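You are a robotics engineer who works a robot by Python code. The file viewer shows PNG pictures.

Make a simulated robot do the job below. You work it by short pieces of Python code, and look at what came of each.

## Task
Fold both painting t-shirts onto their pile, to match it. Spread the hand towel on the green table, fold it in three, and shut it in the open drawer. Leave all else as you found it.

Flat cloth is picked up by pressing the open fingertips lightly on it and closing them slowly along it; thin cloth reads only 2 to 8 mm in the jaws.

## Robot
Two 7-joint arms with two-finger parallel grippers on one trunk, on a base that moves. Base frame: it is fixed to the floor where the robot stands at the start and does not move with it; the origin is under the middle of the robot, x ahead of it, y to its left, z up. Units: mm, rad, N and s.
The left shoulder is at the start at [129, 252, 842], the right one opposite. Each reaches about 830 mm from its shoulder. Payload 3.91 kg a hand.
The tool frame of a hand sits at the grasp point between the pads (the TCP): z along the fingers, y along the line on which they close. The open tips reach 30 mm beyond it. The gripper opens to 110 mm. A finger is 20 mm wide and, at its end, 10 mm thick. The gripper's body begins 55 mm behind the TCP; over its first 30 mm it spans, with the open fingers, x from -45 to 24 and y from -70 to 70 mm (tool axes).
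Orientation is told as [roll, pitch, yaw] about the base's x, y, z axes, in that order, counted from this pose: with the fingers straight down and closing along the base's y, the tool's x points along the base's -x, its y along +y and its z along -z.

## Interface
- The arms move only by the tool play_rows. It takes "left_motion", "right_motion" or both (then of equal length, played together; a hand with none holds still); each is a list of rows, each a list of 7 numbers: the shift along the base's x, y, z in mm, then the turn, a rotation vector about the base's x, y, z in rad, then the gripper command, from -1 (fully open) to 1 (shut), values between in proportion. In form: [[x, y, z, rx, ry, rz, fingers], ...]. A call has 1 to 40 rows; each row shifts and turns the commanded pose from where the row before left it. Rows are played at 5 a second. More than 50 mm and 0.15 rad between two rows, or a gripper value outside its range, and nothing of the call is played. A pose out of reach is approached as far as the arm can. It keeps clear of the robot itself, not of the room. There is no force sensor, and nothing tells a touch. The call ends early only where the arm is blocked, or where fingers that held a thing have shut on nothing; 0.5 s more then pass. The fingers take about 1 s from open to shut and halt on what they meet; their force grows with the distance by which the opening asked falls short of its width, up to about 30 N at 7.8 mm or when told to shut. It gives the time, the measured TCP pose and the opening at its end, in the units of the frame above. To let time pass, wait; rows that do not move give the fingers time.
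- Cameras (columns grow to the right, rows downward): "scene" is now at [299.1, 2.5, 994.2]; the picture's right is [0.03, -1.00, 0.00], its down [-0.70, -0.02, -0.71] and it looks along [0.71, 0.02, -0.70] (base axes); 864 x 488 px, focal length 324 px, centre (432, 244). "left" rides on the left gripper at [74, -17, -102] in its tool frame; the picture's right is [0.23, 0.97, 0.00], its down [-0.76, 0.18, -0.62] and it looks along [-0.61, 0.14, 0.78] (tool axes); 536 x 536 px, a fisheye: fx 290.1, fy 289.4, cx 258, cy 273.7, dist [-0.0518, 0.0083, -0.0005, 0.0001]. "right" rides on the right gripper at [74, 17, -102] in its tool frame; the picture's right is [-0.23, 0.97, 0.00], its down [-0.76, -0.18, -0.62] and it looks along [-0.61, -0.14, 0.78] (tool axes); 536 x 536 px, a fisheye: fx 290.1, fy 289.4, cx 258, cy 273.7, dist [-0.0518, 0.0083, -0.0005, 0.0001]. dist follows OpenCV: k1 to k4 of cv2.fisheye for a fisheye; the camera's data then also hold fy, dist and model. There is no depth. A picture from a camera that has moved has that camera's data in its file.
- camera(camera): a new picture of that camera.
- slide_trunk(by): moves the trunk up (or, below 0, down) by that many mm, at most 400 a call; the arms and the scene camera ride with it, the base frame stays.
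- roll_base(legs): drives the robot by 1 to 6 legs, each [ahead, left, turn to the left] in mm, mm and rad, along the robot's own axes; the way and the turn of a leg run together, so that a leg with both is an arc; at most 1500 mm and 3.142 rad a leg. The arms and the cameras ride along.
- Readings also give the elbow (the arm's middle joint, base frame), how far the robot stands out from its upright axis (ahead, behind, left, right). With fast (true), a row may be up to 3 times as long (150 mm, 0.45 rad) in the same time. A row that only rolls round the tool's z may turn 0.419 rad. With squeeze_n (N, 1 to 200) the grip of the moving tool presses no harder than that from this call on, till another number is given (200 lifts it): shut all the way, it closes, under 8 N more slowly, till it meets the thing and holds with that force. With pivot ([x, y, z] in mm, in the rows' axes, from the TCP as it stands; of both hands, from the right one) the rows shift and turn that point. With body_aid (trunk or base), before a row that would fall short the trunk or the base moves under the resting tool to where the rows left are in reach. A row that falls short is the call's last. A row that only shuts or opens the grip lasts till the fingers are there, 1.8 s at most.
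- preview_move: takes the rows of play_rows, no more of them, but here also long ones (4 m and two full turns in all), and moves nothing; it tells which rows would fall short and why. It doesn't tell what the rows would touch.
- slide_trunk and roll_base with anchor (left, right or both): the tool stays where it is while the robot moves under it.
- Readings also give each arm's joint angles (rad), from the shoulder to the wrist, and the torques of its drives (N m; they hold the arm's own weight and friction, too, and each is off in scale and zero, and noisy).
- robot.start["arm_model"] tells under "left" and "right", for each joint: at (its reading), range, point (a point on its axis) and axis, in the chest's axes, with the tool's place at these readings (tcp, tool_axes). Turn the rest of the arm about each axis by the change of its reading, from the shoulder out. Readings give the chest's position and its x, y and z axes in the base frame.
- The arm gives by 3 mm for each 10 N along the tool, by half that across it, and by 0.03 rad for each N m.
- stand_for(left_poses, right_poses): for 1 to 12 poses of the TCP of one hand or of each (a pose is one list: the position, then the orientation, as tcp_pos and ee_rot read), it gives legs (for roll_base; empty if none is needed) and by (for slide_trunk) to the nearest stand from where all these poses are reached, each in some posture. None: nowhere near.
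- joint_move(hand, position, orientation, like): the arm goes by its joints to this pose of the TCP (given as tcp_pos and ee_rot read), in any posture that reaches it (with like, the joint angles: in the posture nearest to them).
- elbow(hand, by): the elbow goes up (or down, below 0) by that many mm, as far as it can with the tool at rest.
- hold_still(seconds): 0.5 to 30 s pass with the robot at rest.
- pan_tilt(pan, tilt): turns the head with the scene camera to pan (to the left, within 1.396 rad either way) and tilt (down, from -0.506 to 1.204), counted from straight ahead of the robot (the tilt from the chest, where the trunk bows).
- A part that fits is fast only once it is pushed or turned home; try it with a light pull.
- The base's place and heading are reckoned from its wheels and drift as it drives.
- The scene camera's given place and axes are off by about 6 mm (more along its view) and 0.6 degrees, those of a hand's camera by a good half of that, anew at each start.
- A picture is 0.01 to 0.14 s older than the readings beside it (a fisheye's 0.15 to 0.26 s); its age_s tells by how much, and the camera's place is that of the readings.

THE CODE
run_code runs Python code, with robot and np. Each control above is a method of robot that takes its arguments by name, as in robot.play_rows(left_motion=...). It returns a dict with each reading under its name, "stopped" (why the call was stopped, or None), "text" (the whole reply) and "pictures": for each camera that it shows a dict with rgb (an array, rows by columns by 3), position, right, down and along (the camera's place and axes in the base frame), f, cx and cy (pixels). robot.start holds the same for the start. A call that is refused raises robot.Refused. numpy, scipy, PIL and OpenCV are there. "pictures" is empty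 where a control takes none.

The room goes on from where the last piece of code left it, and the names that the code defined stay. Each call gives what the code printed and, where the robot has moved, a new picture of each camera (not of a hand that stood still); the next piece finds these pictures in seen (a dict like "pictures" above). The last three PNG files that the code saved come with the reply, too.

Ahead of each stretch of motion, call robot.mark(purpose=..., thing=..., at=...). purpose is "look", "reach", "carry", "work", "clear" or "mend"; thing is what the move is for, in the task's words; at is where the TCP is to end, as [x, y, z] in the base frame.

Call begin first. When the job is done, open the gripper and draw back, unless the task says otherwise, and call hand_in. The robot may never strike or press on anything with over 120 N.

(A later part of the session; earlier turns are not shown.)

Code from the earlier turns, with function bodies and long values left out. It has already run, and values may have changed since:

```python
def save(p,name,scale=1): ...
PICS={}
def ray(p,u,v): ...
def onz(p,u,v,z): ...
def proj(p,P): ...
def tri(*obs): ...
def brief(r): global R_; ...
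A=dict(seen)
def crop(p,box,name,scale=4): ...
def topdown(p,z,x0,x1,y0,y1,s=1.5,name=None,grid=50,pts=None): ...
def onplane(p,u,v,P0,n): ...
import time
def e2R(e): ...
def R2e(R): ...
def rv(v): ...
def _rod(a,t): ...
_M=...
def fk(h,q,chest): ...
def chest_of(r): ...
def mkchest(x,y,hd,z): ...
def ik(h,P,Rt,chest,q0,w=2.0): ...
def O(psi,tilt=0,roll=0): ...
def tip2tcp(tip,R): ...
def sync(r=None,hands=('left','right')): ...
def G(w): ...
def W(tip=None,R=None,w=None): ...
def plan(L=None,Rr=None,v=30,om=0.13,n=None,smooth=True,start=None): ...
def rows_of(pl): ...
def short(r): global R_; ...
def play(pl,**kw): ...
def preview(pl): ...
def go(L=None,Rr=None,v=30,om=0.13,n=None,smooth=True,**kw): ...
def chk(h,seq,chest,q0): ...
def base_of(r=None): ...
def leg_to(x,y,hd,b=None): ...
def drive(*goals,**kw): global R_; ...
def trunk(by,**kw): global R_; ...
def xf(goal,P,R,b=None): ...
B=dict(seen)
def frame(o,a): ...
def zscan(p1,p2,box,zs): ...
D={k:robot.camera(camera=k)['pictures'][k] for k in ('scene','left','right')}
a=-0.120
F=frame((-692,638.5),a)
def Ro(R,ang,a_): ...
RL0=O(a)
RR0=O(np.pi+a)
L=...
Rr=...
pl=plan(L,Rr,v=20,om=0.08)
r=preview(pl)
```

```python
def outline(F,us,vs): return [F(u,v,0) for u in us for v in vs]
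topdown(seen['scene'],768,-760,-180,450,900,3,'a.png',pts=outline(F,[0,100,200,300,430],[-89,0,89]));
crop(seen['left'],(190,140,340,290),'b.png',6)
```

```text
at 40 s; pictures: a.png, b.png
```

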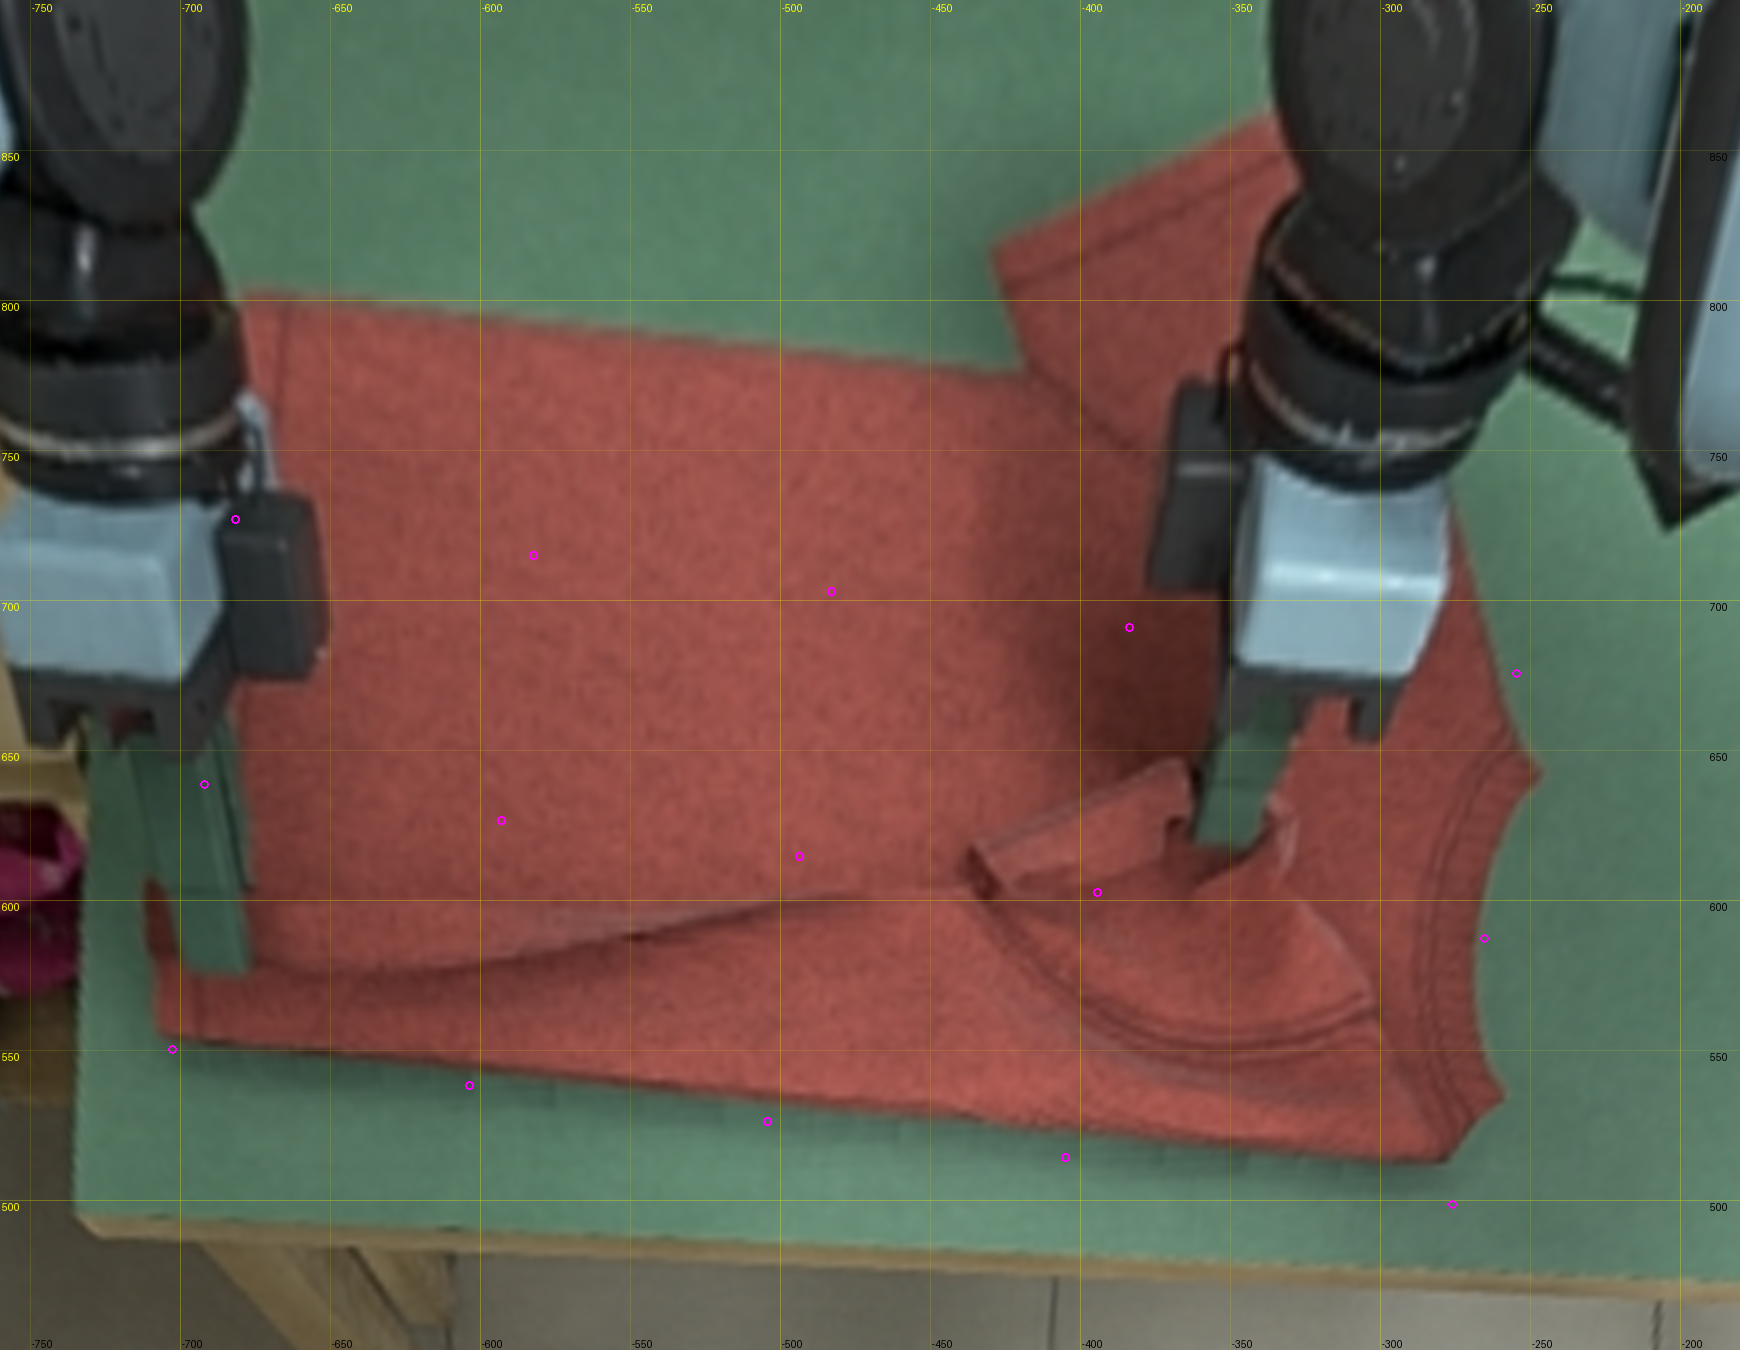

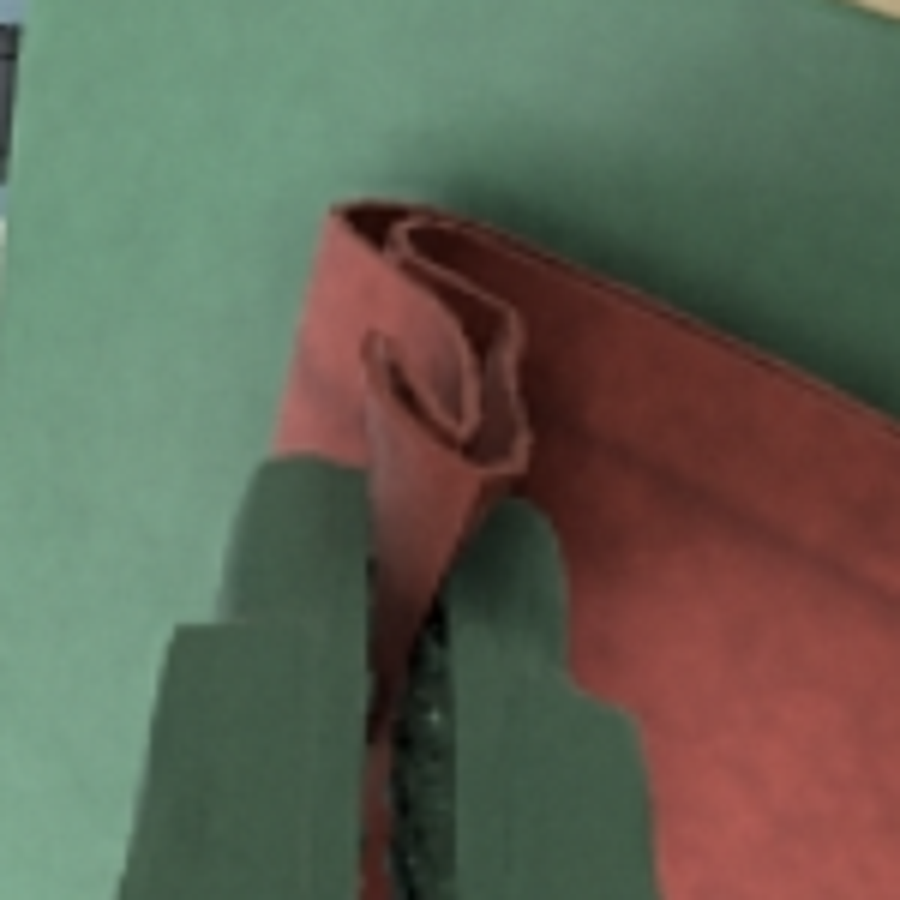

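```python
robot.mark(purpose="clear",thing="red painting t-shirt",at=F(335,75,840).tolist())
L=[W(F(20,-62,784),w=22),W(F(20,-25,780),Ro(RL0,-0.45,a)),W(F(20,15,779),Ro(RL0,-0.3,a)),W(F(20,45,815),Ro(RL0,-0.1,a),w=44)]
Rr=[W(F(335,14,781),w=22),W(F(335,48,778),Ro(RR0,-0.1,a)),W(F(335,80,779),Ro(RR0,0.05,a)),W(F(335,100,820),Ro(RR0,0.15,a),w=44)]
pl=plan(L,Rr,v=14,om=0.08,n=[3,None,None,3])
r=preview(pl)
if 'every row is in reach' in r['text']: play(pl)
```

```text
preview(12 rows): every row is in reach
t=43.2
  left tip [-667.1  681.6  814.8] open 44.6 err [-0.3  0.8 -0.3] rot 0.001 elbow [-859.  488. 1138.] q [1.71, 0.46, -1.78, 1.21, 1.58, -1.31, -0.87]
  right tip [-348.6  698.2  818.9] open 43.6 err [-1.3  0.6 -1.1] rot 0.005 elbow [-156.  461. 1157.] q [1.78, 0.32, -1.93, 1.24, 1.45, -1.09, -0.52] 
  base [-509.5, 116.3, 1.504] chest [-506.7, 141.7, 1210.8] left joints allow a turn about the tool's z of: [2.094, -3.84] right joints allow a turn about the tool's z of: [3.491, -2.443]
at 43 s; pictures: scene, right, left
```

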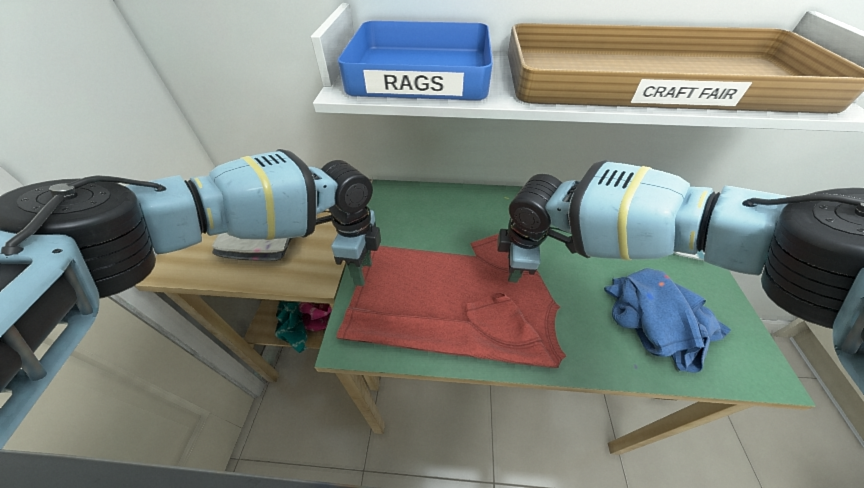

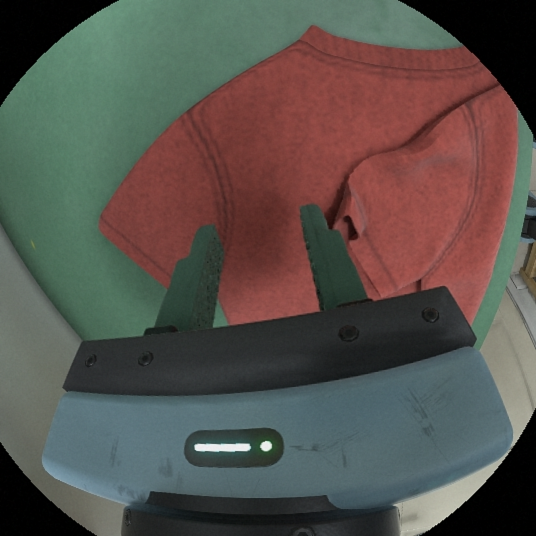

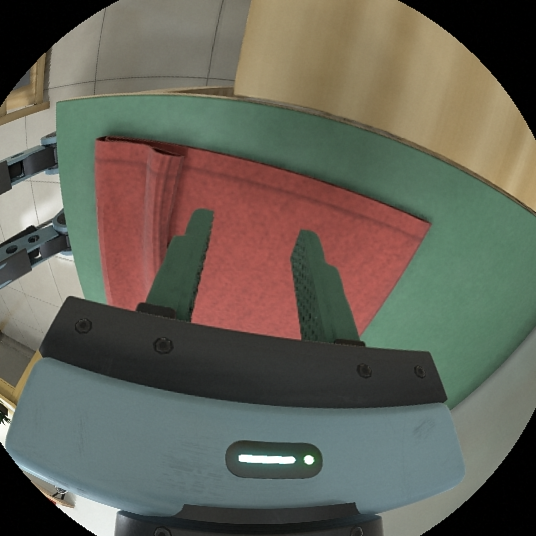

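```python
# room boxes in a frame turned by -0.05 about the table's front left corner
def box(o,ang,lo,hi): return (np.array([o[0],o[1],0.]),rv([0,0,ang]),np.array(lo,float),np.array(hi,float))
def mkroom(o=(-736,500),ang=-0.052):
    return dict(shelf=box(o,ang,(-5,295,1107),(915,570,1200)),wall=box(o,ang,(-600,568,0),(2500,700,2500)),lwall=box(o,ang,(-600,-1500,0),(-478,600,2500)),
      handle=box(o,ang,(-480,-250,960),(-415,0,1100)),table=box(o,ang,(0,0,740),(895,570,764)),side=box(o,ang,(-470,148,740),(0,570,764)))
ROOM=mkroom()
def dbox(b,P):
    q=(P-b[0])@b[1]; d=np.maximum(np.maximum(b[2]-q,q-b[3]),0); return np.linalg.norm(d,axis=-1)
def spheres(h,q,ch):
    p,R,pts=fk(h,q,ch); S,E,Wc=pts[1],pts[3],pts[5]; out=[]
    for f in (0,.33,.66): out.append((S+(E-S)*f,60,'upper'))
    out.append((E,62,'elbow'))
    for f,r_ in ((.2,45),(.4,55),(.55,64),(.7,64),(.85,40)): out.append((E+(Wc-E)*f,r_,'fore'))
    out.append((Wc,52,'wrist')); out.append((p-140*R[:,2],45,'flange'))
    s=-17 if h=='left' else 17
    out.append((p+R@[80,s,-108],26,'cam'))
    for y in (-45,0,45): out.append((p+R@[-8,y,-85],36,'body'))
    return out
def clear(pl,ch=None,q0=None,verbose=False):
    ch=ch or chest_of(R_); res={}; sp={}; qe={}
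    for h in ('left','right'):
        q=np.array((q0 or {}).get(h,R_[h+'_joint angles'])); sp[h]=[]; emax=0
        N=len(next(iter(pl.values())))
        for k in range(N):
            if h in pl:
                q,e,er=ik(h,pl[h][k][0],pl[h][k][1],ch,q); emax=max(emax,e+200*er)
            s=spheres(h,q,ch); sp[h].append(s)
            P=np.array([x[0] for x in s]); rr=np.array([x[1] for x in s])
            for nm,b in ROOM.items():
                d=dbox(b,P)-rr; i=int(d.argmin())
                if d[i]<res.get((h,nm),(1e9,))[0]: res[(h,nm)]=(round(float(d[i])),s[i][2],k)
        qe[h]=q
        print(h,'ik err %.1f'%emax,'end q',np.round(q,2).tolist(),'elbow',np.round(fk(h,q,ch)[2][3]),{k[1]:v for k,v in res.items() if k[0]==h and v[0]<70})
    m=(1e9,)
    for k,(sl,sr) in enumerate(zip(sp['left'],sp['right'])):
        for x in sl:
            for y in sr:
                d=np.linalg.norm(x[0]-y[0])-x[1]-y[1]
                if d<m[0]: m=(round(float(d)),x[2],y[2],k)
    print('arm-arm',m); return qe
def farfold(F,a):
    RL0=O(a);RR0=O(np.pi+a)
    L=[W(F(20,122,786),Ro(RL0,0.15,a)),W(F(20,104,803),Ro(RL0,0.3,a)),W(F(20,84,807),Ro(RL0,0.42,a)),W(F(20,68,799),Ro(RL0,0.52,a)),W(F(20,60,786),Ro(RL0,0.60,a))]
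    Rr=[W(F(335,198,805),Ro(RR0,0.3,a)),W(F(335,150,858),Ro(RR0,0.45,a)),W(F(335,80,872),Ro(RR0,0.5,a)),W(F(335,20,838),Ro(RR0,0.5,a)),W(F(335,-10,790),Ro(RR0,0.5,a))]
    return L,Rr
ch=mkchest(-505,205,1.504,1111)
L,Rr=farfold(F,a)
pl=plan([W(F(20,148,800),O(a)),W(F(20,148,764))]+L,[W(F(335,235,800),O(np.pi+a)),W(F(335,235,764))]+Rr,v=25,om=0.1)
clear(pl,ch);
```

```text
left ik err 0.0 end q [1.81, 0.89, -1.83, 2.29, 0.57, -1.3, -0.01] elbow [-976.  533. 1045.] {'shelf': (28, 'wrist', 2), 'table': (56, 'body', 22)}
right ik err 0.0 end q [1.98, 0.52, -2.01, 2.42, 0.74, -1.53, 0.51] elbow [ -86.  548. 1076.] {'shelf': (3, 'fore', 4), 'table': (69, 'body', 22)}
arm-arm (212, 'wrist', 'wrist', 0)
at 43 s; pictures: none, as the robot has not moved
```

```python
robot.mark(purpose="reach",thing="red painting t-shirt",at=F(335,235,795).tolist())
trunk(-100,anchor='both')
r=robot.elbow(hand='right',by=-90); short(r)
drive((-505,205,1.504))
```

```text
t=45.3
  left tip [-667.8  682.1  816.2] open 44.6 err [-1.1  1.2  1.2] rot 0.003 elbow [-900.  507. 1079.] q [2.04, 0.6, -1.68, 1.5, 1.61, -1.49, -0.73]
  right tip [-348.   698.7  820.1] open 43.6 err [-0.7  1.   0.1] rot 0.005 elbow [-117.  479. 1108.] q [2.15, 0.44, -1.84, 1.52, 1.49, -1.28, -0.41] 
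  base [-509.5, 116.4, 1.504] chest [-504.7, 172.8, 1107.1]
t=46.7
  left tip [-667.9  681.7  815. ] open 44.6 err [-1.1  0.9  0. ] rot 0.000 elbow [-899.  507. 1079.] q [2.04, 0.6, -1.68, 1.5, 1.61, -1.49, -0.73]
  right tip [-348.1  698.4  819.2] open 43.6 err [-0.8  0.9 -0.8] rot 0.007 elbow [-116.  470. 1021.] q [1.83, 0.45, -1.37, 1.51, 1.2, -1.58, -0.48] 
  base [-509.5, 116.4, 1.504] chest [-504.7, 172.8, 1106.9]
t=48.1
  left tip [-664.3  771.   814.6] open 44.6 err [0. 0. 0.] rot 0.000 elbow [-895.  596. 1078.] q [2.04, 0.6, -1.68, 1.5, 1.61, -1.49, -0.73]
  right tip [-345.   788.2  818.7] open 43.6 err [0. 0. 0.] rot 0.000 elbow [-112.  560. 1022.] q [1.83, 0.45, -1.37, 1.52, 1.2, -1.58, -0.48] 
  base [-505.7, 207.2, 1.51] chest [-500.0, 262.9, 1107.0]
at 48 s; pictures: scene, right, left
```

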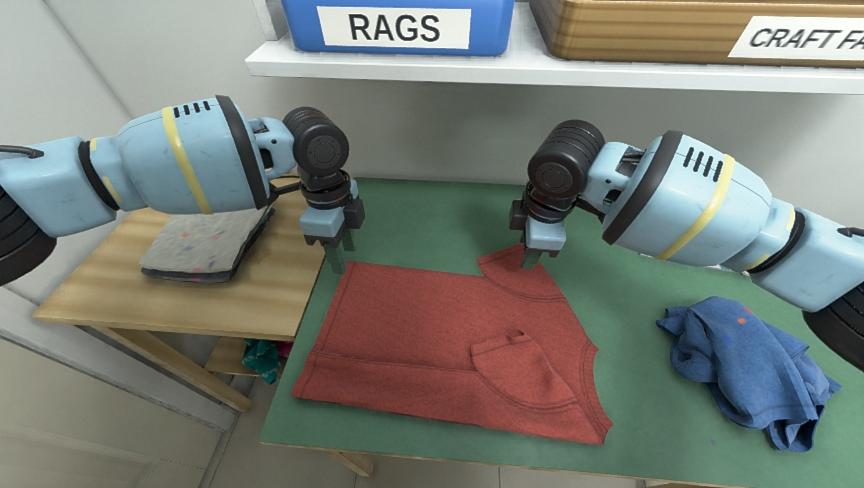

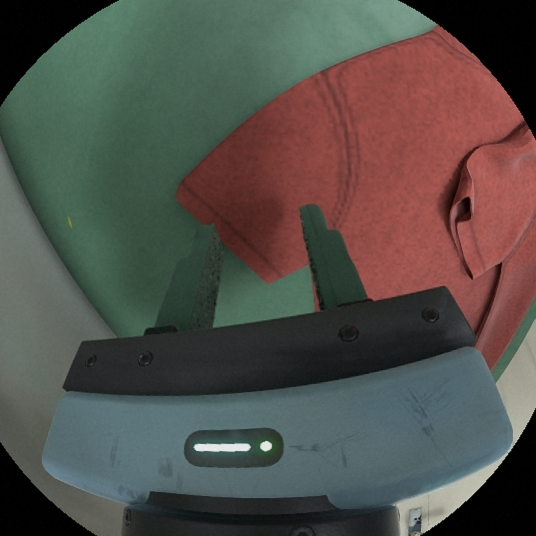

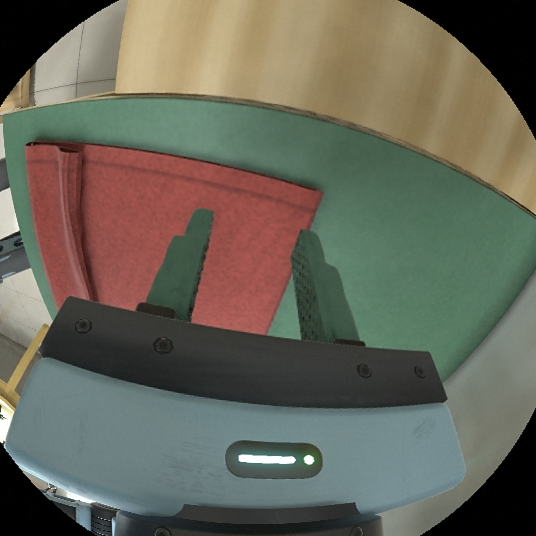

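```python
E=dict(seen); PICS['E']=E
print('hem far',onz(E['left'],323,191,766),onz(E['scene'],347,261,766))
print('tip far',onz(E['right'],176,190,766))
print('near fold hem',onz(E['left'],26,144,768),onz(E['scene'],292,396,768))
print('shelf FL',tri((E['scene'],245,61),(B['scene'],314,104)))
topdown(E['scene'],767,-760,-180,450,900,3,'a.png',pts=outline(F,[0,100,200,300,430],[-89,0,89]));
```

```text
hem far [-674.   808.3  766. ] [-677.9  801.9  766. ]
tip far [-322.6  853.5  766. ]
near fold hem [-702.7  556.2  768. ] [-704.2  553.5  768. ]
shelf FL (array([-725.3,  808.9, 1120.8]), [0.11923800815770332, 0.11923800815781767])
at 48 s; pictures: a.png
```

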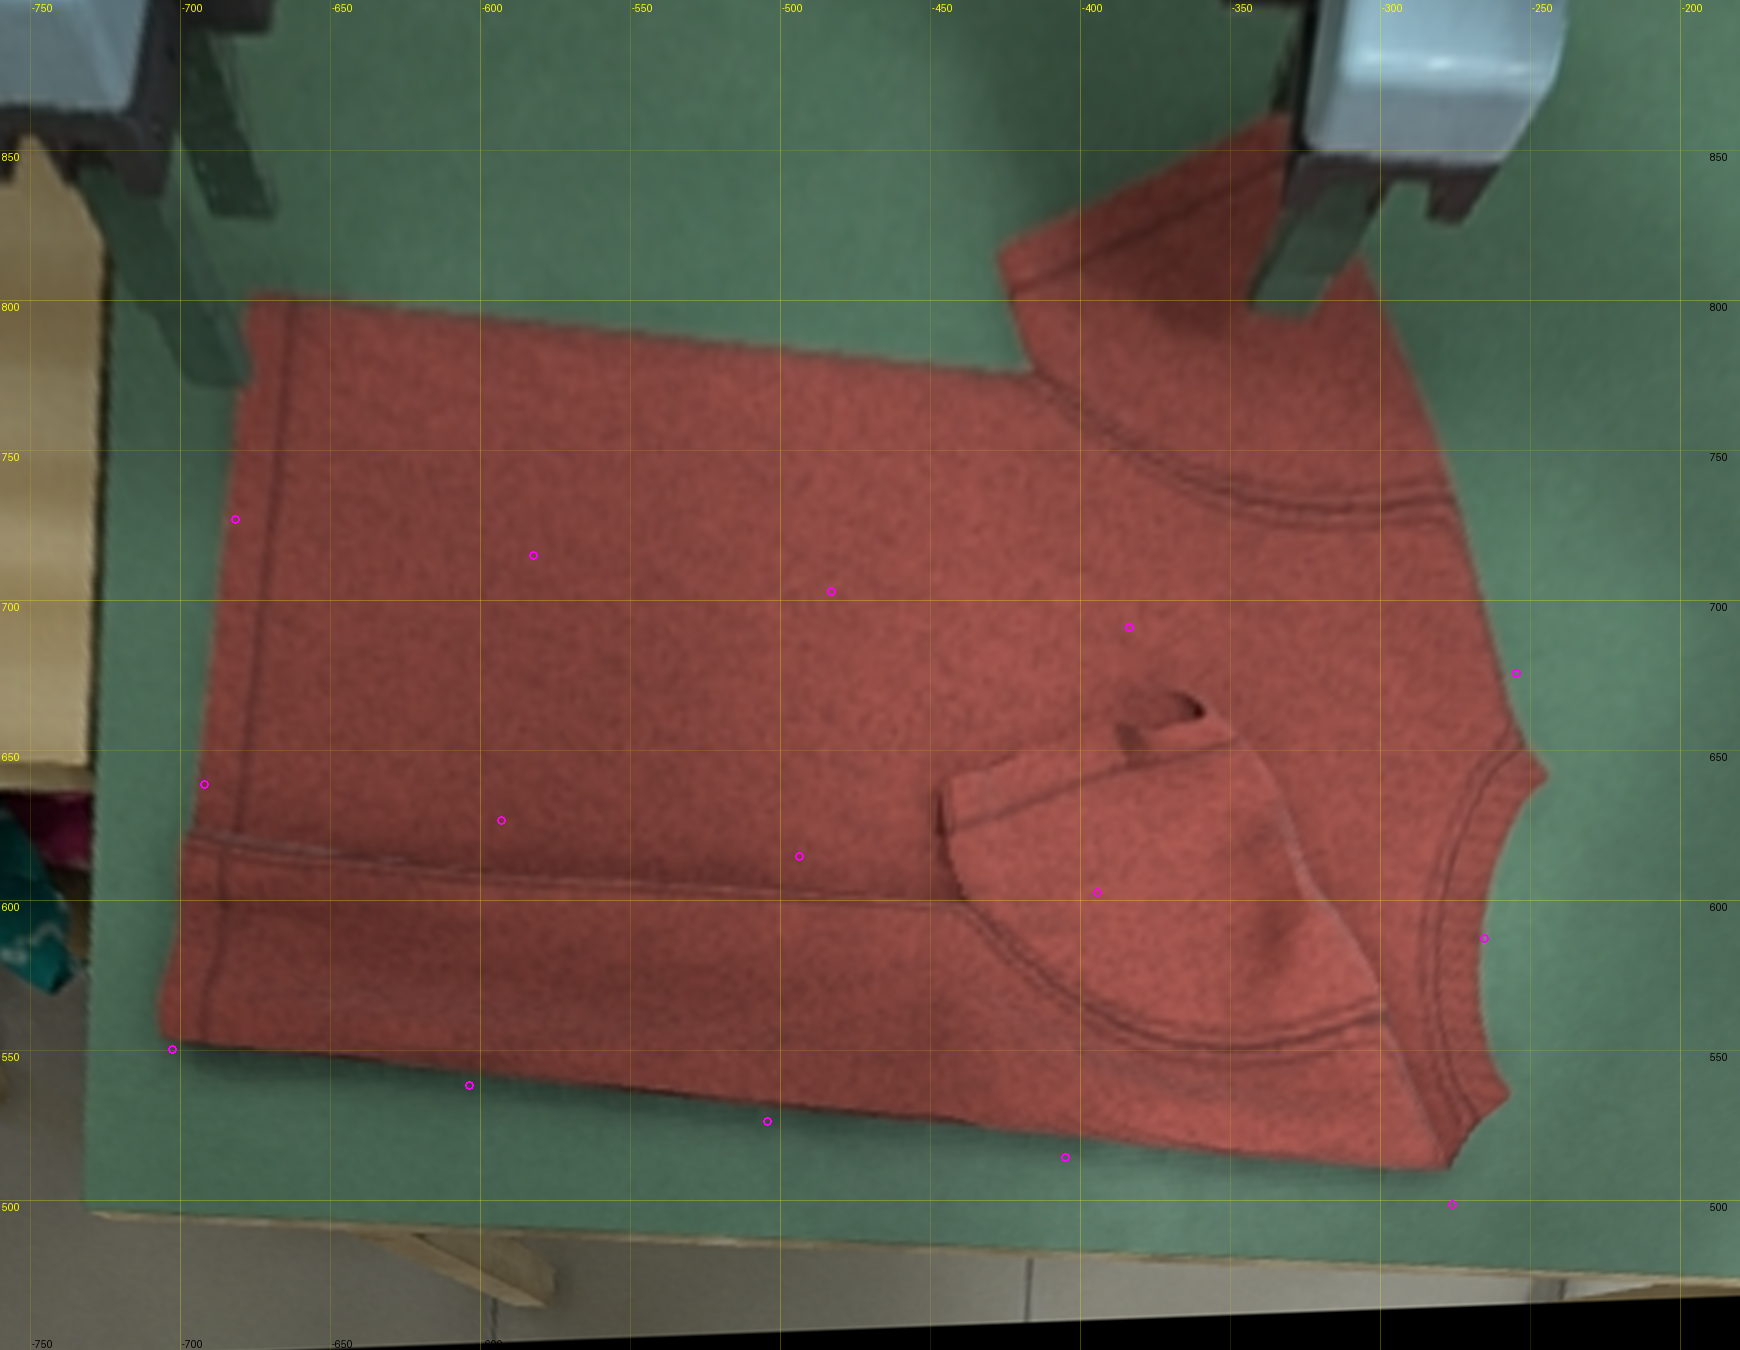

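```python
ROOM=mkroom((-734,500),-0.05)
robot.mark(purpose="reach",thing="red painting t-shirt",at=F(337,232,793).tolist())
pl=plan([W(F(19,151,782),O(a),42),W(F(19,151,762.5))],[W(F(336,232,782),O(np.pi+a),50),W(F(336,232,763))],v=[18,8])
clear(pl)
r=play(pl)
```

```text
left ik err 0.0 end q [1.97, 0.58, -1.72, 1.48, 1.48, -1.34, -0.7] elbow [-888.  597. 1054.] {'shelf': (26, 'fore', 0)}
right ik err 0.0 end q [1.79, 0.3, -1.37, 1.07, 1.27, -1.52, -0.76] elbow [-159.  573. 1006.] {'shelf': (28, 'wrist', 0)}
arm-arm (212, 'wrist', 'wrist', 0)
t=50.3
  left tip [-655.4  786.2  764.2] open 41.2 err [-0.2  0.2  1.7] rot 0.003 elbow [-888.  597. 1053.] q [1.96, 0.58, -1.7, 1.48, 1.47, -1.36, -0.7]
  right tip [-330.9  828.5  765.2] open 49.5 err [-0.4 -0.   2.2] rot 0.005 elbow [-160.  574. 1006.] q [1.79, 0.29, -1.36, 1.06, 1.26, -1.54, -0.77] 
  base [-505.6, 207.6, 1.51] chest [-500.1, 262.2, 1107.1] left joints allow a turn about the tool's z of: [2.269, -3.665] right joints allow a turn about the tool's z of: [3.84, -2.269]
at 50 s; pictures: scene, right, left
```

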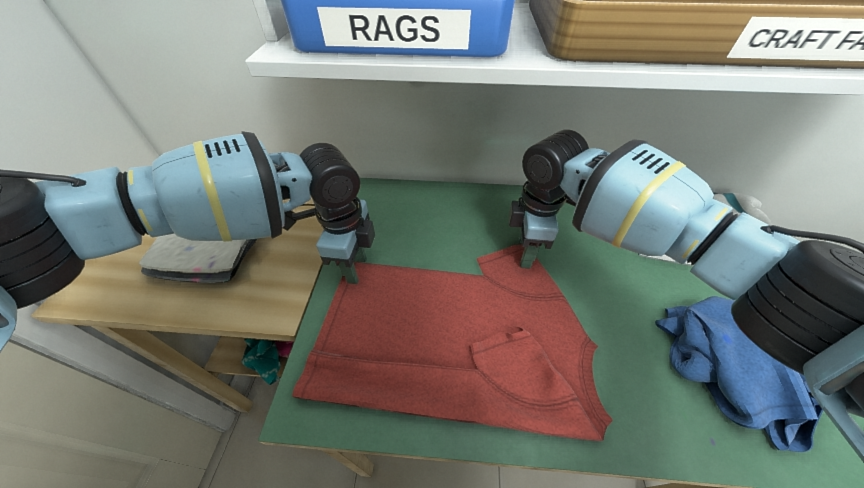

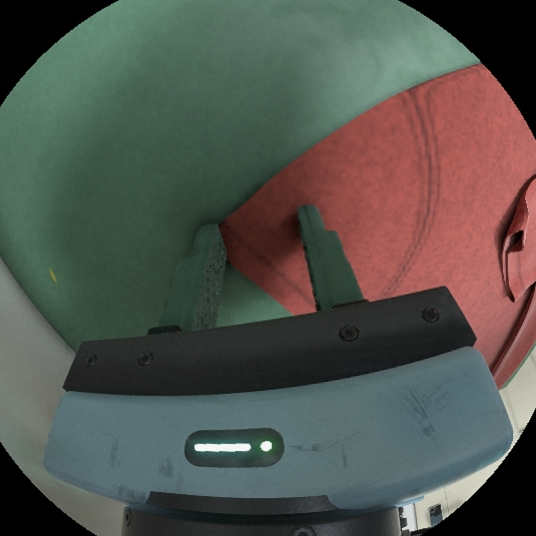

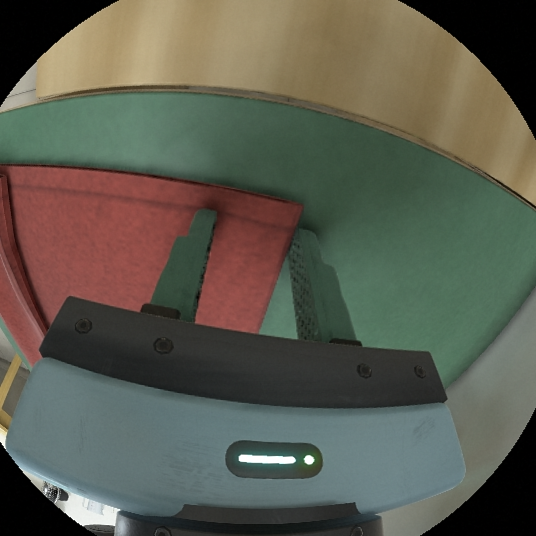

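```python
r=go([W(F(19,138,762.5),w=14),W(F(19,133,762.5),w=0),W()],[W(F(336,215,763),w=14),W(F(336,210,763),w=0),W()],n=[5,1,1],smooth=False)
RL0=O(a);RR0=O(np.pi+a)
L=[W(F(19,124,786),Ro(RL0,0.15,a)),W(F(19,105,804),Ro(RL0,0.3,a)),W(F(19,84,808),Ro(RL0,0.42,a)),W(F(19,67,799),Ro(RL0,0.52,a)),W(F(19,59,786),Ro(RL0,0.60,a))]
Rr=[W(F(336,199,803),Ro(RR0,0.28,a)),W(F(336,152,855),Ro(RR0,0.42,a)),W(F(336,85,868),Ro(RR0,0.48,a)),W(F(336,28,836),Ro(RR0,0.5,a)),W(F(336,0,792),Ro(RR0,0.5,a))]
pl=plan(L,Rr,v=20,om=0.08); clear(pl); preview(pl);
```

```text
t=52.0
  left tip [-657.2  769.   764.4] open 4.0 err [0.  0.6 1.9] rot 0.004 elbow [-900.  591. 1053.] q [1.96, 0.61, -1.71, 1.57, 1.45, -1.36, -0.65]
  right tip [-333.6  807.1  765.4] open 5.0 err [-0.3  0.2  2.4] rot 0.006 elbow [-141.  566. 1000.] q [1.77, 0.35, -1.36, 1.21, 1.25, -1.55, -0.69] 
  base [-505.6, 207.6, 1.51] chest [-500.1, 262.2, 1107.0] left joints allow a turn about the tool's z of: [2.269, -3.665] right joints allow a turn about the tool's z of: [4.363, -2.269]
left ik err 0.0 end q [1.87, 0.9, -1.8, 2.31, 0.57, -1.32, -0.02] elbow [-979.  532. 1039.] {'shelf': (68, 'fore', 0), 'table': (56, 'body', 18)}
right ik err 0.0 end q [1.63, 0.62, -1.57, 2.42, 0.62, -1.79, 0.18] elbow [-63. 510. 967.] {'shelf': (46, 'wrist', 4)}
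arm-arm (216, 'wrist', 'wrist', 18)
preview(19 rows): every row is in reach
at 52 s; pictures: scene, right, left
```

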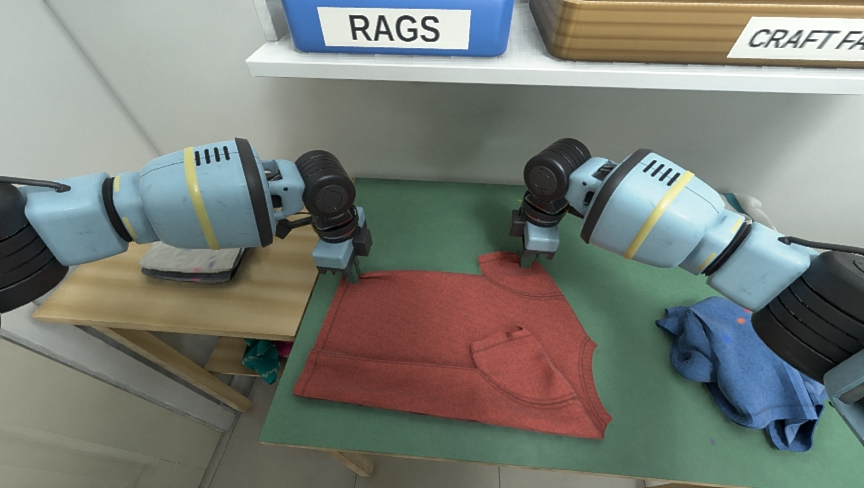

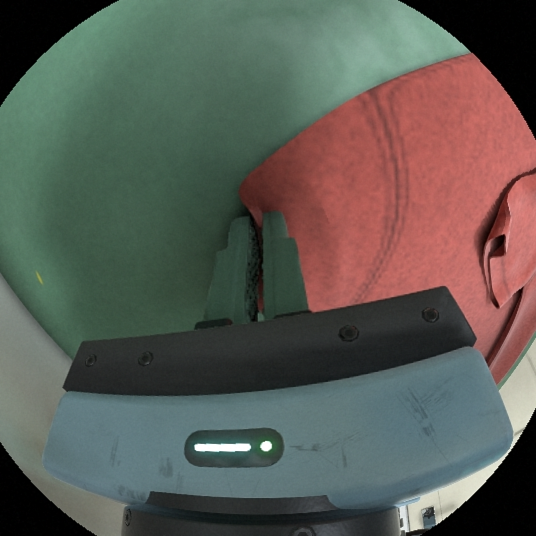

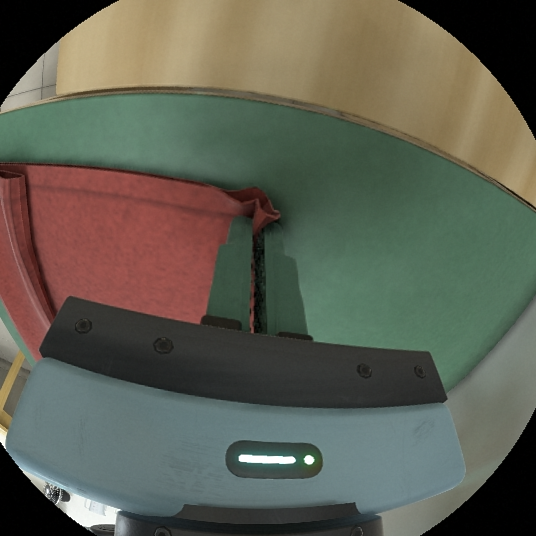

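```python
Rr=[W(F(336,199,803),Ro(RR0,0.28,a)),W(F(336,152,855),Ro(RR0,0.40,a)),W(F(336,85,868),Ro(RR0,0.42,a)),W(F(336,28,836),Ro(RR0,0.42,a)),W(F(336,0,792),Ro(RR0,0.42,a))]
pl=plan(L,Rr,v=20,om=0.08)
robot.mark(purpose="work",thing="red painting t-shirt",at=F(336,-12,820).tolist())
play(pl)
p=robot.camera(camera='scene')['pictures']['scene']
topdown(p,770,-760,-180,450,900,3,'a.png',pts=outline(F,[0,100,200,300,430],[-84,0,93]));
```

```text
t=56.2
  left tip [-666.   694.   786.6] open 4.0 err [ 0.1 -0.7  0.6] rot 0.003 elbow [-977.  535. 1044.] q [1.89, 0.9, -1.83, 2.32, 0.58, -1.31, 0.0]
  right tip [-358.6  597.5  792.1] open 5.0 err [-0.2 -0.8  0. ] rot 0.005 elbow [-62. 514. 977.] q [1.66, 0.62, -1.56, 2.39, 0.74, -1.75, 0.18] 
  base [-505.6, 207.6, 1.51] chest [-500.0, 262.2, 1107.8] left joints allow a turn about the tool's z of: [3.491, -4.538] right joints allow a turn about the tool's z of: [3.142, -4.014]
at 56 s; pictures: scene, right, left, a.png
```

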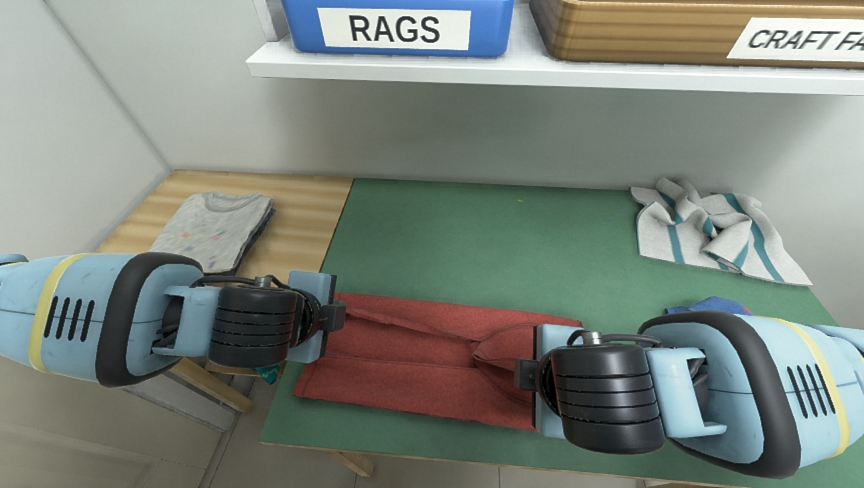

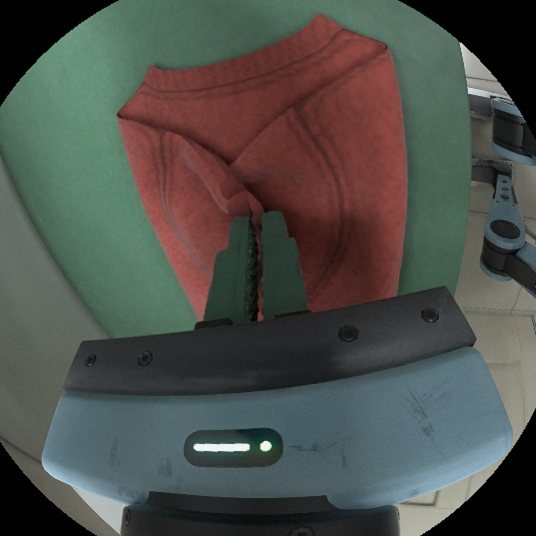

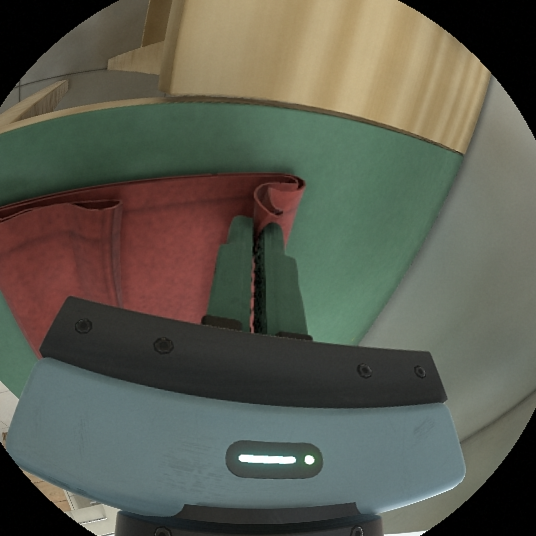

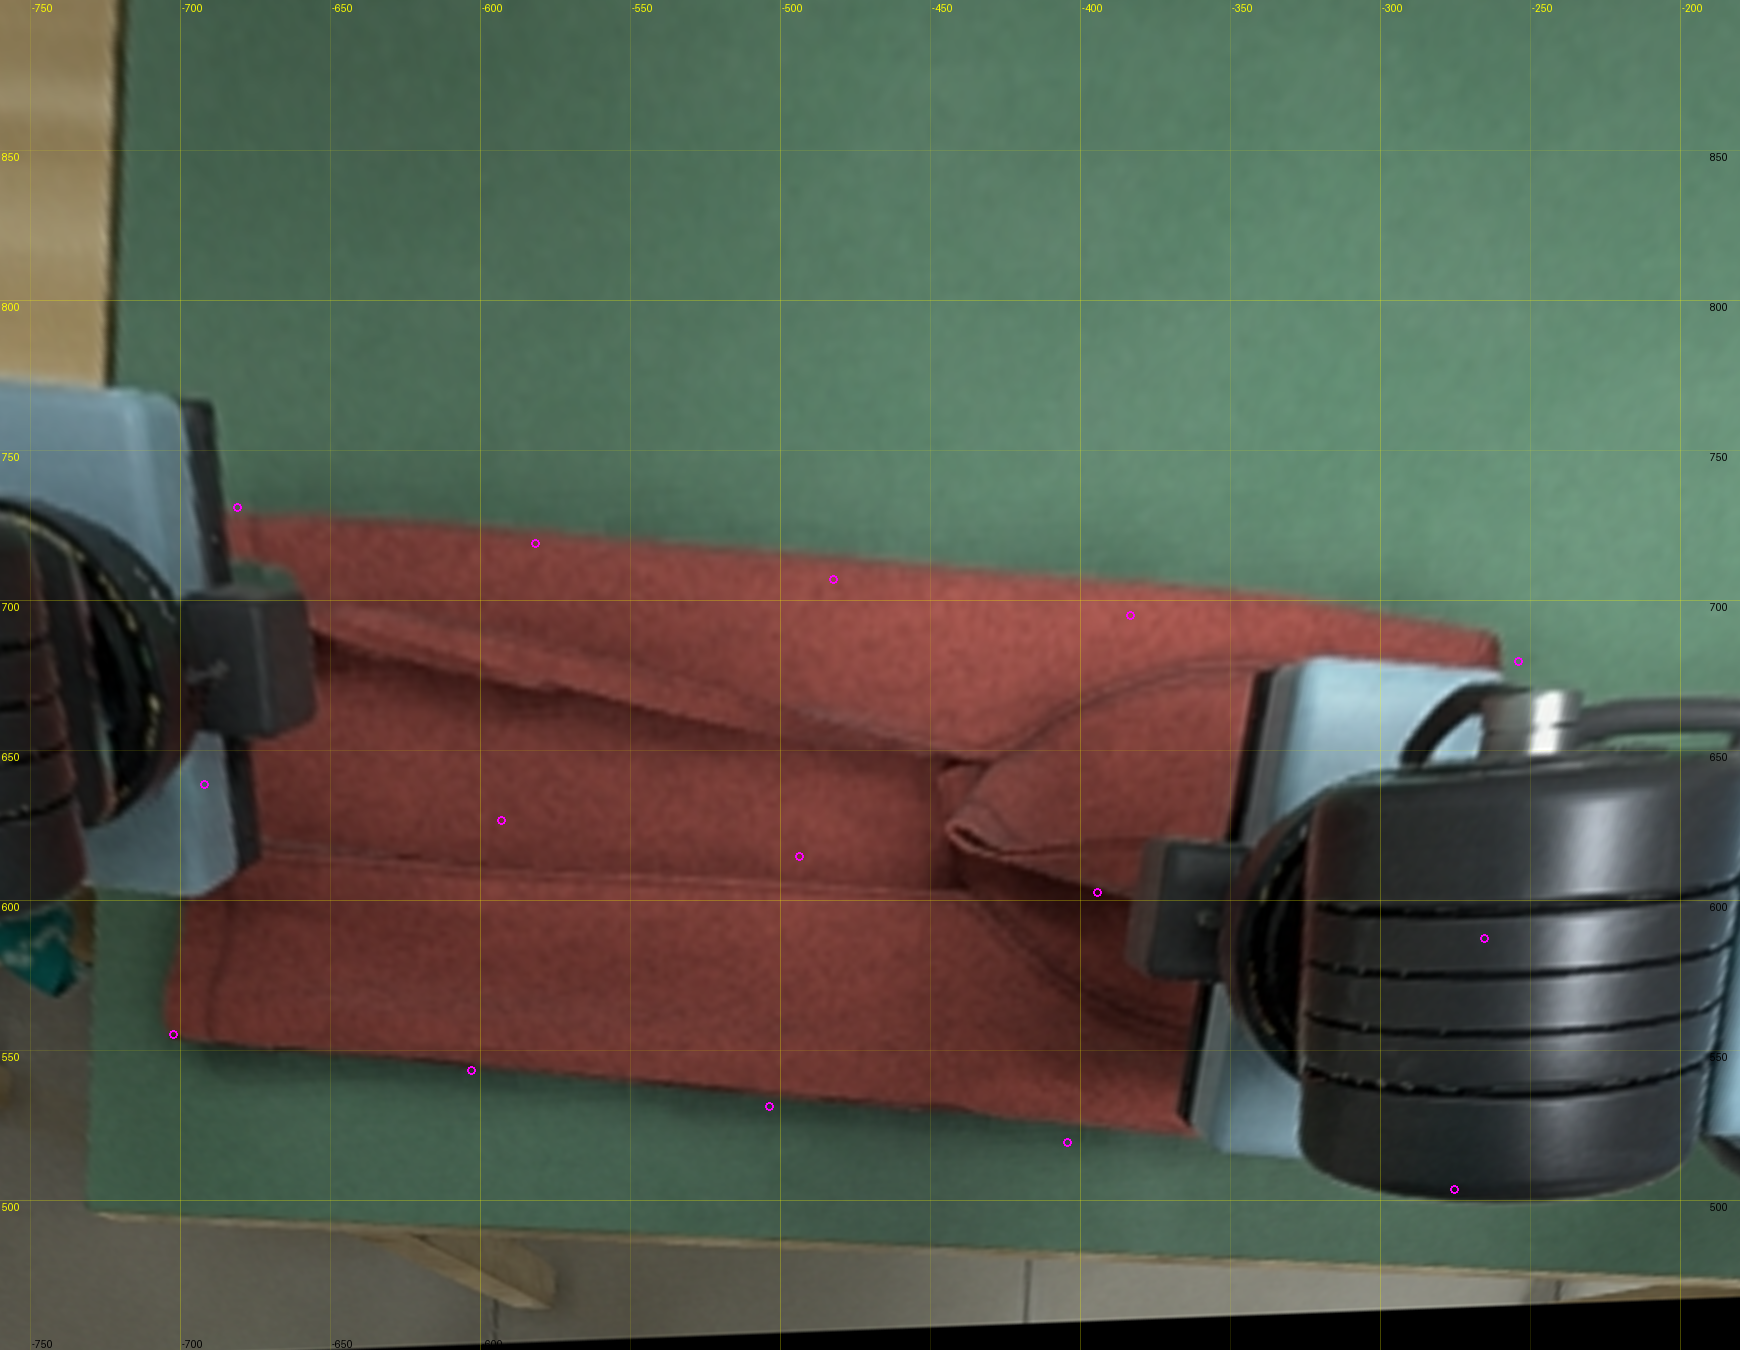

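```python
robot.mark(purpose="clear",thing="red painting t-shirt",at=F(336,-70,860).tolist())
L=[W(F(19,59,784),w=22),W(F(19,25,781),Ro(RL0,0.45,a)),W(F(19,-4,783),Ro(RL0,0.3,a)),W(F(30,-30,830),Ro(RL0,0.1,a),w=44)]
Rr=[W(F(336,-2,790),w=22),W(F(336,-32,787),Ro(RR0,0.25,a)),W(F(336,-58,788),Ro(RR0,0.08,a)),W(F(345,-65,830),Ro(RR0,-0.05,a),w=44)]
pl=plan(L,Rr,v=14,om=0.08,n=[3,None,None,3])
r=preview(pl)
if 'every row is in reach' in r['text']: play(pl)
def Rv(R,ang,a_): return rv(np.array([-np.sin(a_),np.cos(a_),0])*ang)@R   # turn about +v; positive leans the body toward +u
def halffold(F,a,RLh,RRh,vL=-66,vR=86):
    pts=[(392,764,0),(378,815,-0.1),(325,890,-0.2),(235,925,-0.3),(135,890,-0.38),(65,832,-0.42),(41,792,-0.42)]
    return [W(F(u,vL,z),Rv(RLh,t,a)) for u,z,t in pts],[W(F(u,vR,z),Rv(RRh,t,a)) for u,z,t in pts]
RLh=O(a+np.pi/2); RRh=O(a+1.5*np.pi)
L,Rr=halffold(F,a,RLh,RRh)
for st in [(-505,207,1.51),(-490,230,1.75),(-460,230,1.9)]:
    print(st)
    pl=plan([W(F(414,-66,830),RLh)]+L,[W(F(410,86,830),RRh)]+Rr,v=40,om=0.15)
    clear(pl,mkchest(*st,1107))
```

```text
preview(12 rows): every row is in reach
t=59.2
  left tip [-665.2  604.7  830.5] open 44.2 err [ 0.7 -0.5  0.5] rot 0.001 elbow [-972.  545. 1086.] q [2.06, 0.88, -1.72, 2.35, 1.33, -1.45, -0.13]
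  right tip [-357.5  532.3  831.3] open 43.9 err [-0.3 -0.5  1.3] rot 0.005 elbow [-54. 516. 995.] q [1.7, 0.65, -1.34, 2.35, 1.38, -1.77, 0.14] 
  base [-505.6, 207.6, 1.51] chest [-500.0, 262.2, 1107.9] left joints allow a turn about the tool's z of: [2.793, -3.142] right joints allow a turn about the tool's z of: [2.793, -3.142]
(-505, 207, 1.51)
left ik err 0.0 end q [1.47, 1.13, -1.34, 2.34, 1.4, -1.15, 1.09] elbow [-1031.   457.  1015.] {'handle': (58, 'elbow', 28)}
right ik err 82.0 end q [1.81, -0.38, -1.57, 0.89, 1.24, -1.72, -1.82] elbow [-383.  562. 1033.] {'shelf': (19, 'cam', 20)}
arm-arm (18, 'wrist', 'fore', 10)
(-490, 230, 1.75)
left ik err 59.9 end q [1.26, 0.78, -1.05, 2.21, 1.35, -1.47, 0.95] elbow [-997.  407.  931.] {}
right ik err 22.2 end q [1.86, -0.36, -1.69, 0.71, 1.43, -1.83, -1.76] elbow [-450.  610. 1043.] {'shelf': (17, 'fore', 22)}
arm-arm (32, 'wrist', 'wrist', 5)
(-460, 230, 1.9)
left ik err 76.3 end q [1.4, 0.68, -1.17, 2.07, 1.42, -1.47, 0.81] elbow [-973.  373.  944.] {}
right ik err 49.3 end q [1.86, -0.2, -1.66, 0.84, 1.46, -1.84, -1.63] elbow [-437.  645. 1042.] {'shelf': (-3, 'elbow', 20)}
arm-arm (34, 'wrist', 'wrist', 5)
at 59 s; pictures: scene, right, left
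```

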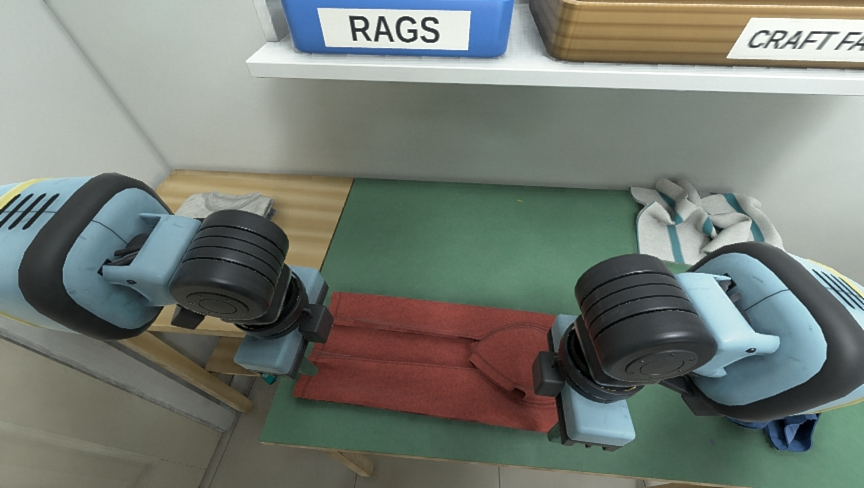

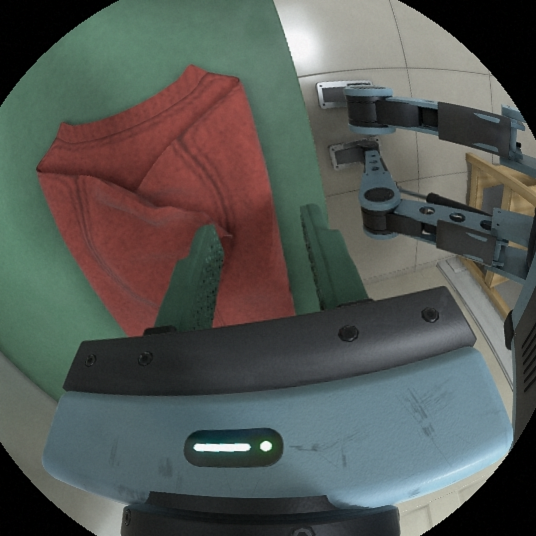

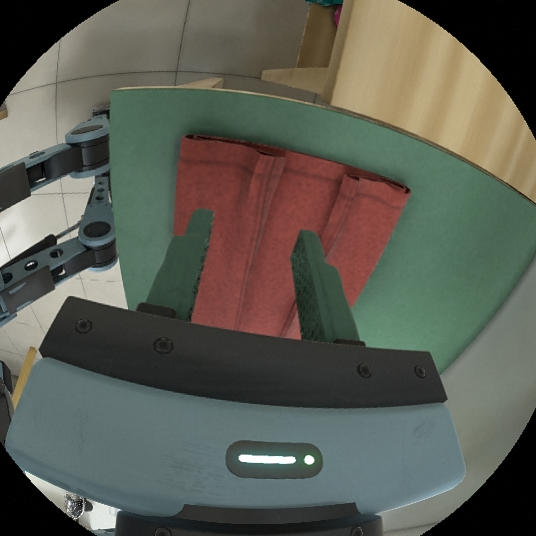

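```python
import itertools
def evalseq(seqs,ch,q0=None,room=None):
    """seqs: {hand:[(tip,R)..]} -> max ik error, min joint margin, min room clearance, arm-arm clearance"""
    room=room or ROOM
    emax=0;marg=9;cl=1e9;sp={};qs={}
    for h,seq in seqs.items():
        q=np.array((q0 or {}).get(h,R_[h+'_joint angles'])); sp[h]=[];qs[h]=[]
        for tip,R in seq:
            for it in range(2): q,e,er=ik(h,tip2tcp(tip,R),R,ch,q,w=3)
            emax=max(emax,e+200*er); rg=_M[h]['rng']; marg=min(marg,(q-rg[:,0]).min(),(rg[:,1]-q).min())
            s=spheres(h,q,ch); P=np.array([x[0] for x in s]); rr=np.array([x[1] for x in s]); sp[h].append((P,rr)); qs[h].append(q)
            for nm,b in room.items():
                if nm not in('table','side'): cl=min(cl,(dbox(b,P)-rr).min())
    aa=1e9
    if len(sp)==2:
        for (P,r1),(Q,r2) in zip(sp['left'],sp['right']): aa=min(aa,(np.linalg.norm(P[:,None]-Q[None],axis=2)-r1[:,None]-r2[None]).min())
    return round(emax,1),round(marg,2),round(cl),round(aa),qs
t0=time.time();res=[]
for cfg,(RLh,RRh) in {'in':(O(a+np.pi/2,0.45),O(a+np.pi/2,0.12)),'out':(O(a+np.pi/2,0.15),O(a+1.5*np.pi,0.0))}.items():
  for lean in (0.25,):
    key=[(414,764,0),(235,915,-lean*0.7),(41,792,-lean),(-10,790,0)]
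    seqs={'left':[(F(u,-66,z),Rv(RLh,t,a)) for u,z,t in key],'right':[(F(u,86,z),Rv(RRh,t,a)) for u,z,t in key]}
    for x,y,hd in itertools.product((-600,-560,-520,-480),(200,250),(1.4,1.55,1.7,1.85)):
        e=evalseq(seqs,mkchest(x,y,hd,1107)); res.append((cfg,lean,x,y,hd)+e[:4])
res.sort(key=lambda r:(r[5]>2,-r[6],r[5]))
for r in res[:16]: print(r)
print(time.time()-t0)
```

```text
('in', 0.25, -480, 200, 1.7, np.float64(18.1), np.float64(0.02), 53, 40)
('out', 0.25, -520, 200, 1.55, np.float64(21.2), np.float64(0.02), 27, 52)
('out', 0.25, -480, 200, 1.7, np.float64(23.1), np.float64(0.02), 27, 56)
('out', 0.25, -520, 250, 1.55, np.float64(26.2), np.float64(0.02), 27, 49)
('out', 0.25, -480, 250, 1.7, np.float64(28.5), np.float64(0.02), 20, 77)
('in', 0.25, -520, 200, 1.55, np.float64(30.2), np.float64(0.02), 57, 19)
('out', 0.25, -480, 250, 1.55, np.float64(36.7), np.float64(0.02), 27, 49)
('out', 0.25, -560, 200, 1.4, np.float64(42.9), np.float64(0.02), 27, 31)
('out', 0.25, -600, 200, 1.4, np.float64(46.0), np.float64(0.02), 27, 44)
('in', 0.25, -480, 250, 1.7, np.float64(47.9), np.float64(0.02), 35, 12)
('in', 0.25, -480, 200, 1.55, np.float64(48.2), np.float64(0.02), 57, 10)
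('out', 0.25, -560, 250, 1.4, np.float64(48.6), np.float64(0.02), 27, 24)
('in', 0.25, -480, 200, 1.85, np.float64(52.7), np.float64(0.02), 44, 40)
('in', 0.25, -600, 200, 1.4, np.float64(53.1), np.float64(0.02), 57, 22)
('out', 0.25, -560, 200, 1.55, np.float64(56.7), np.float64(0.02), 27, 55)
('out', 0.25, -480, 200, 1.55, np.float64(57.1), np.float64(0.02), 27, 52)
21.252074003219604
at 59 s; pictures: none, as the robot has not moved
```

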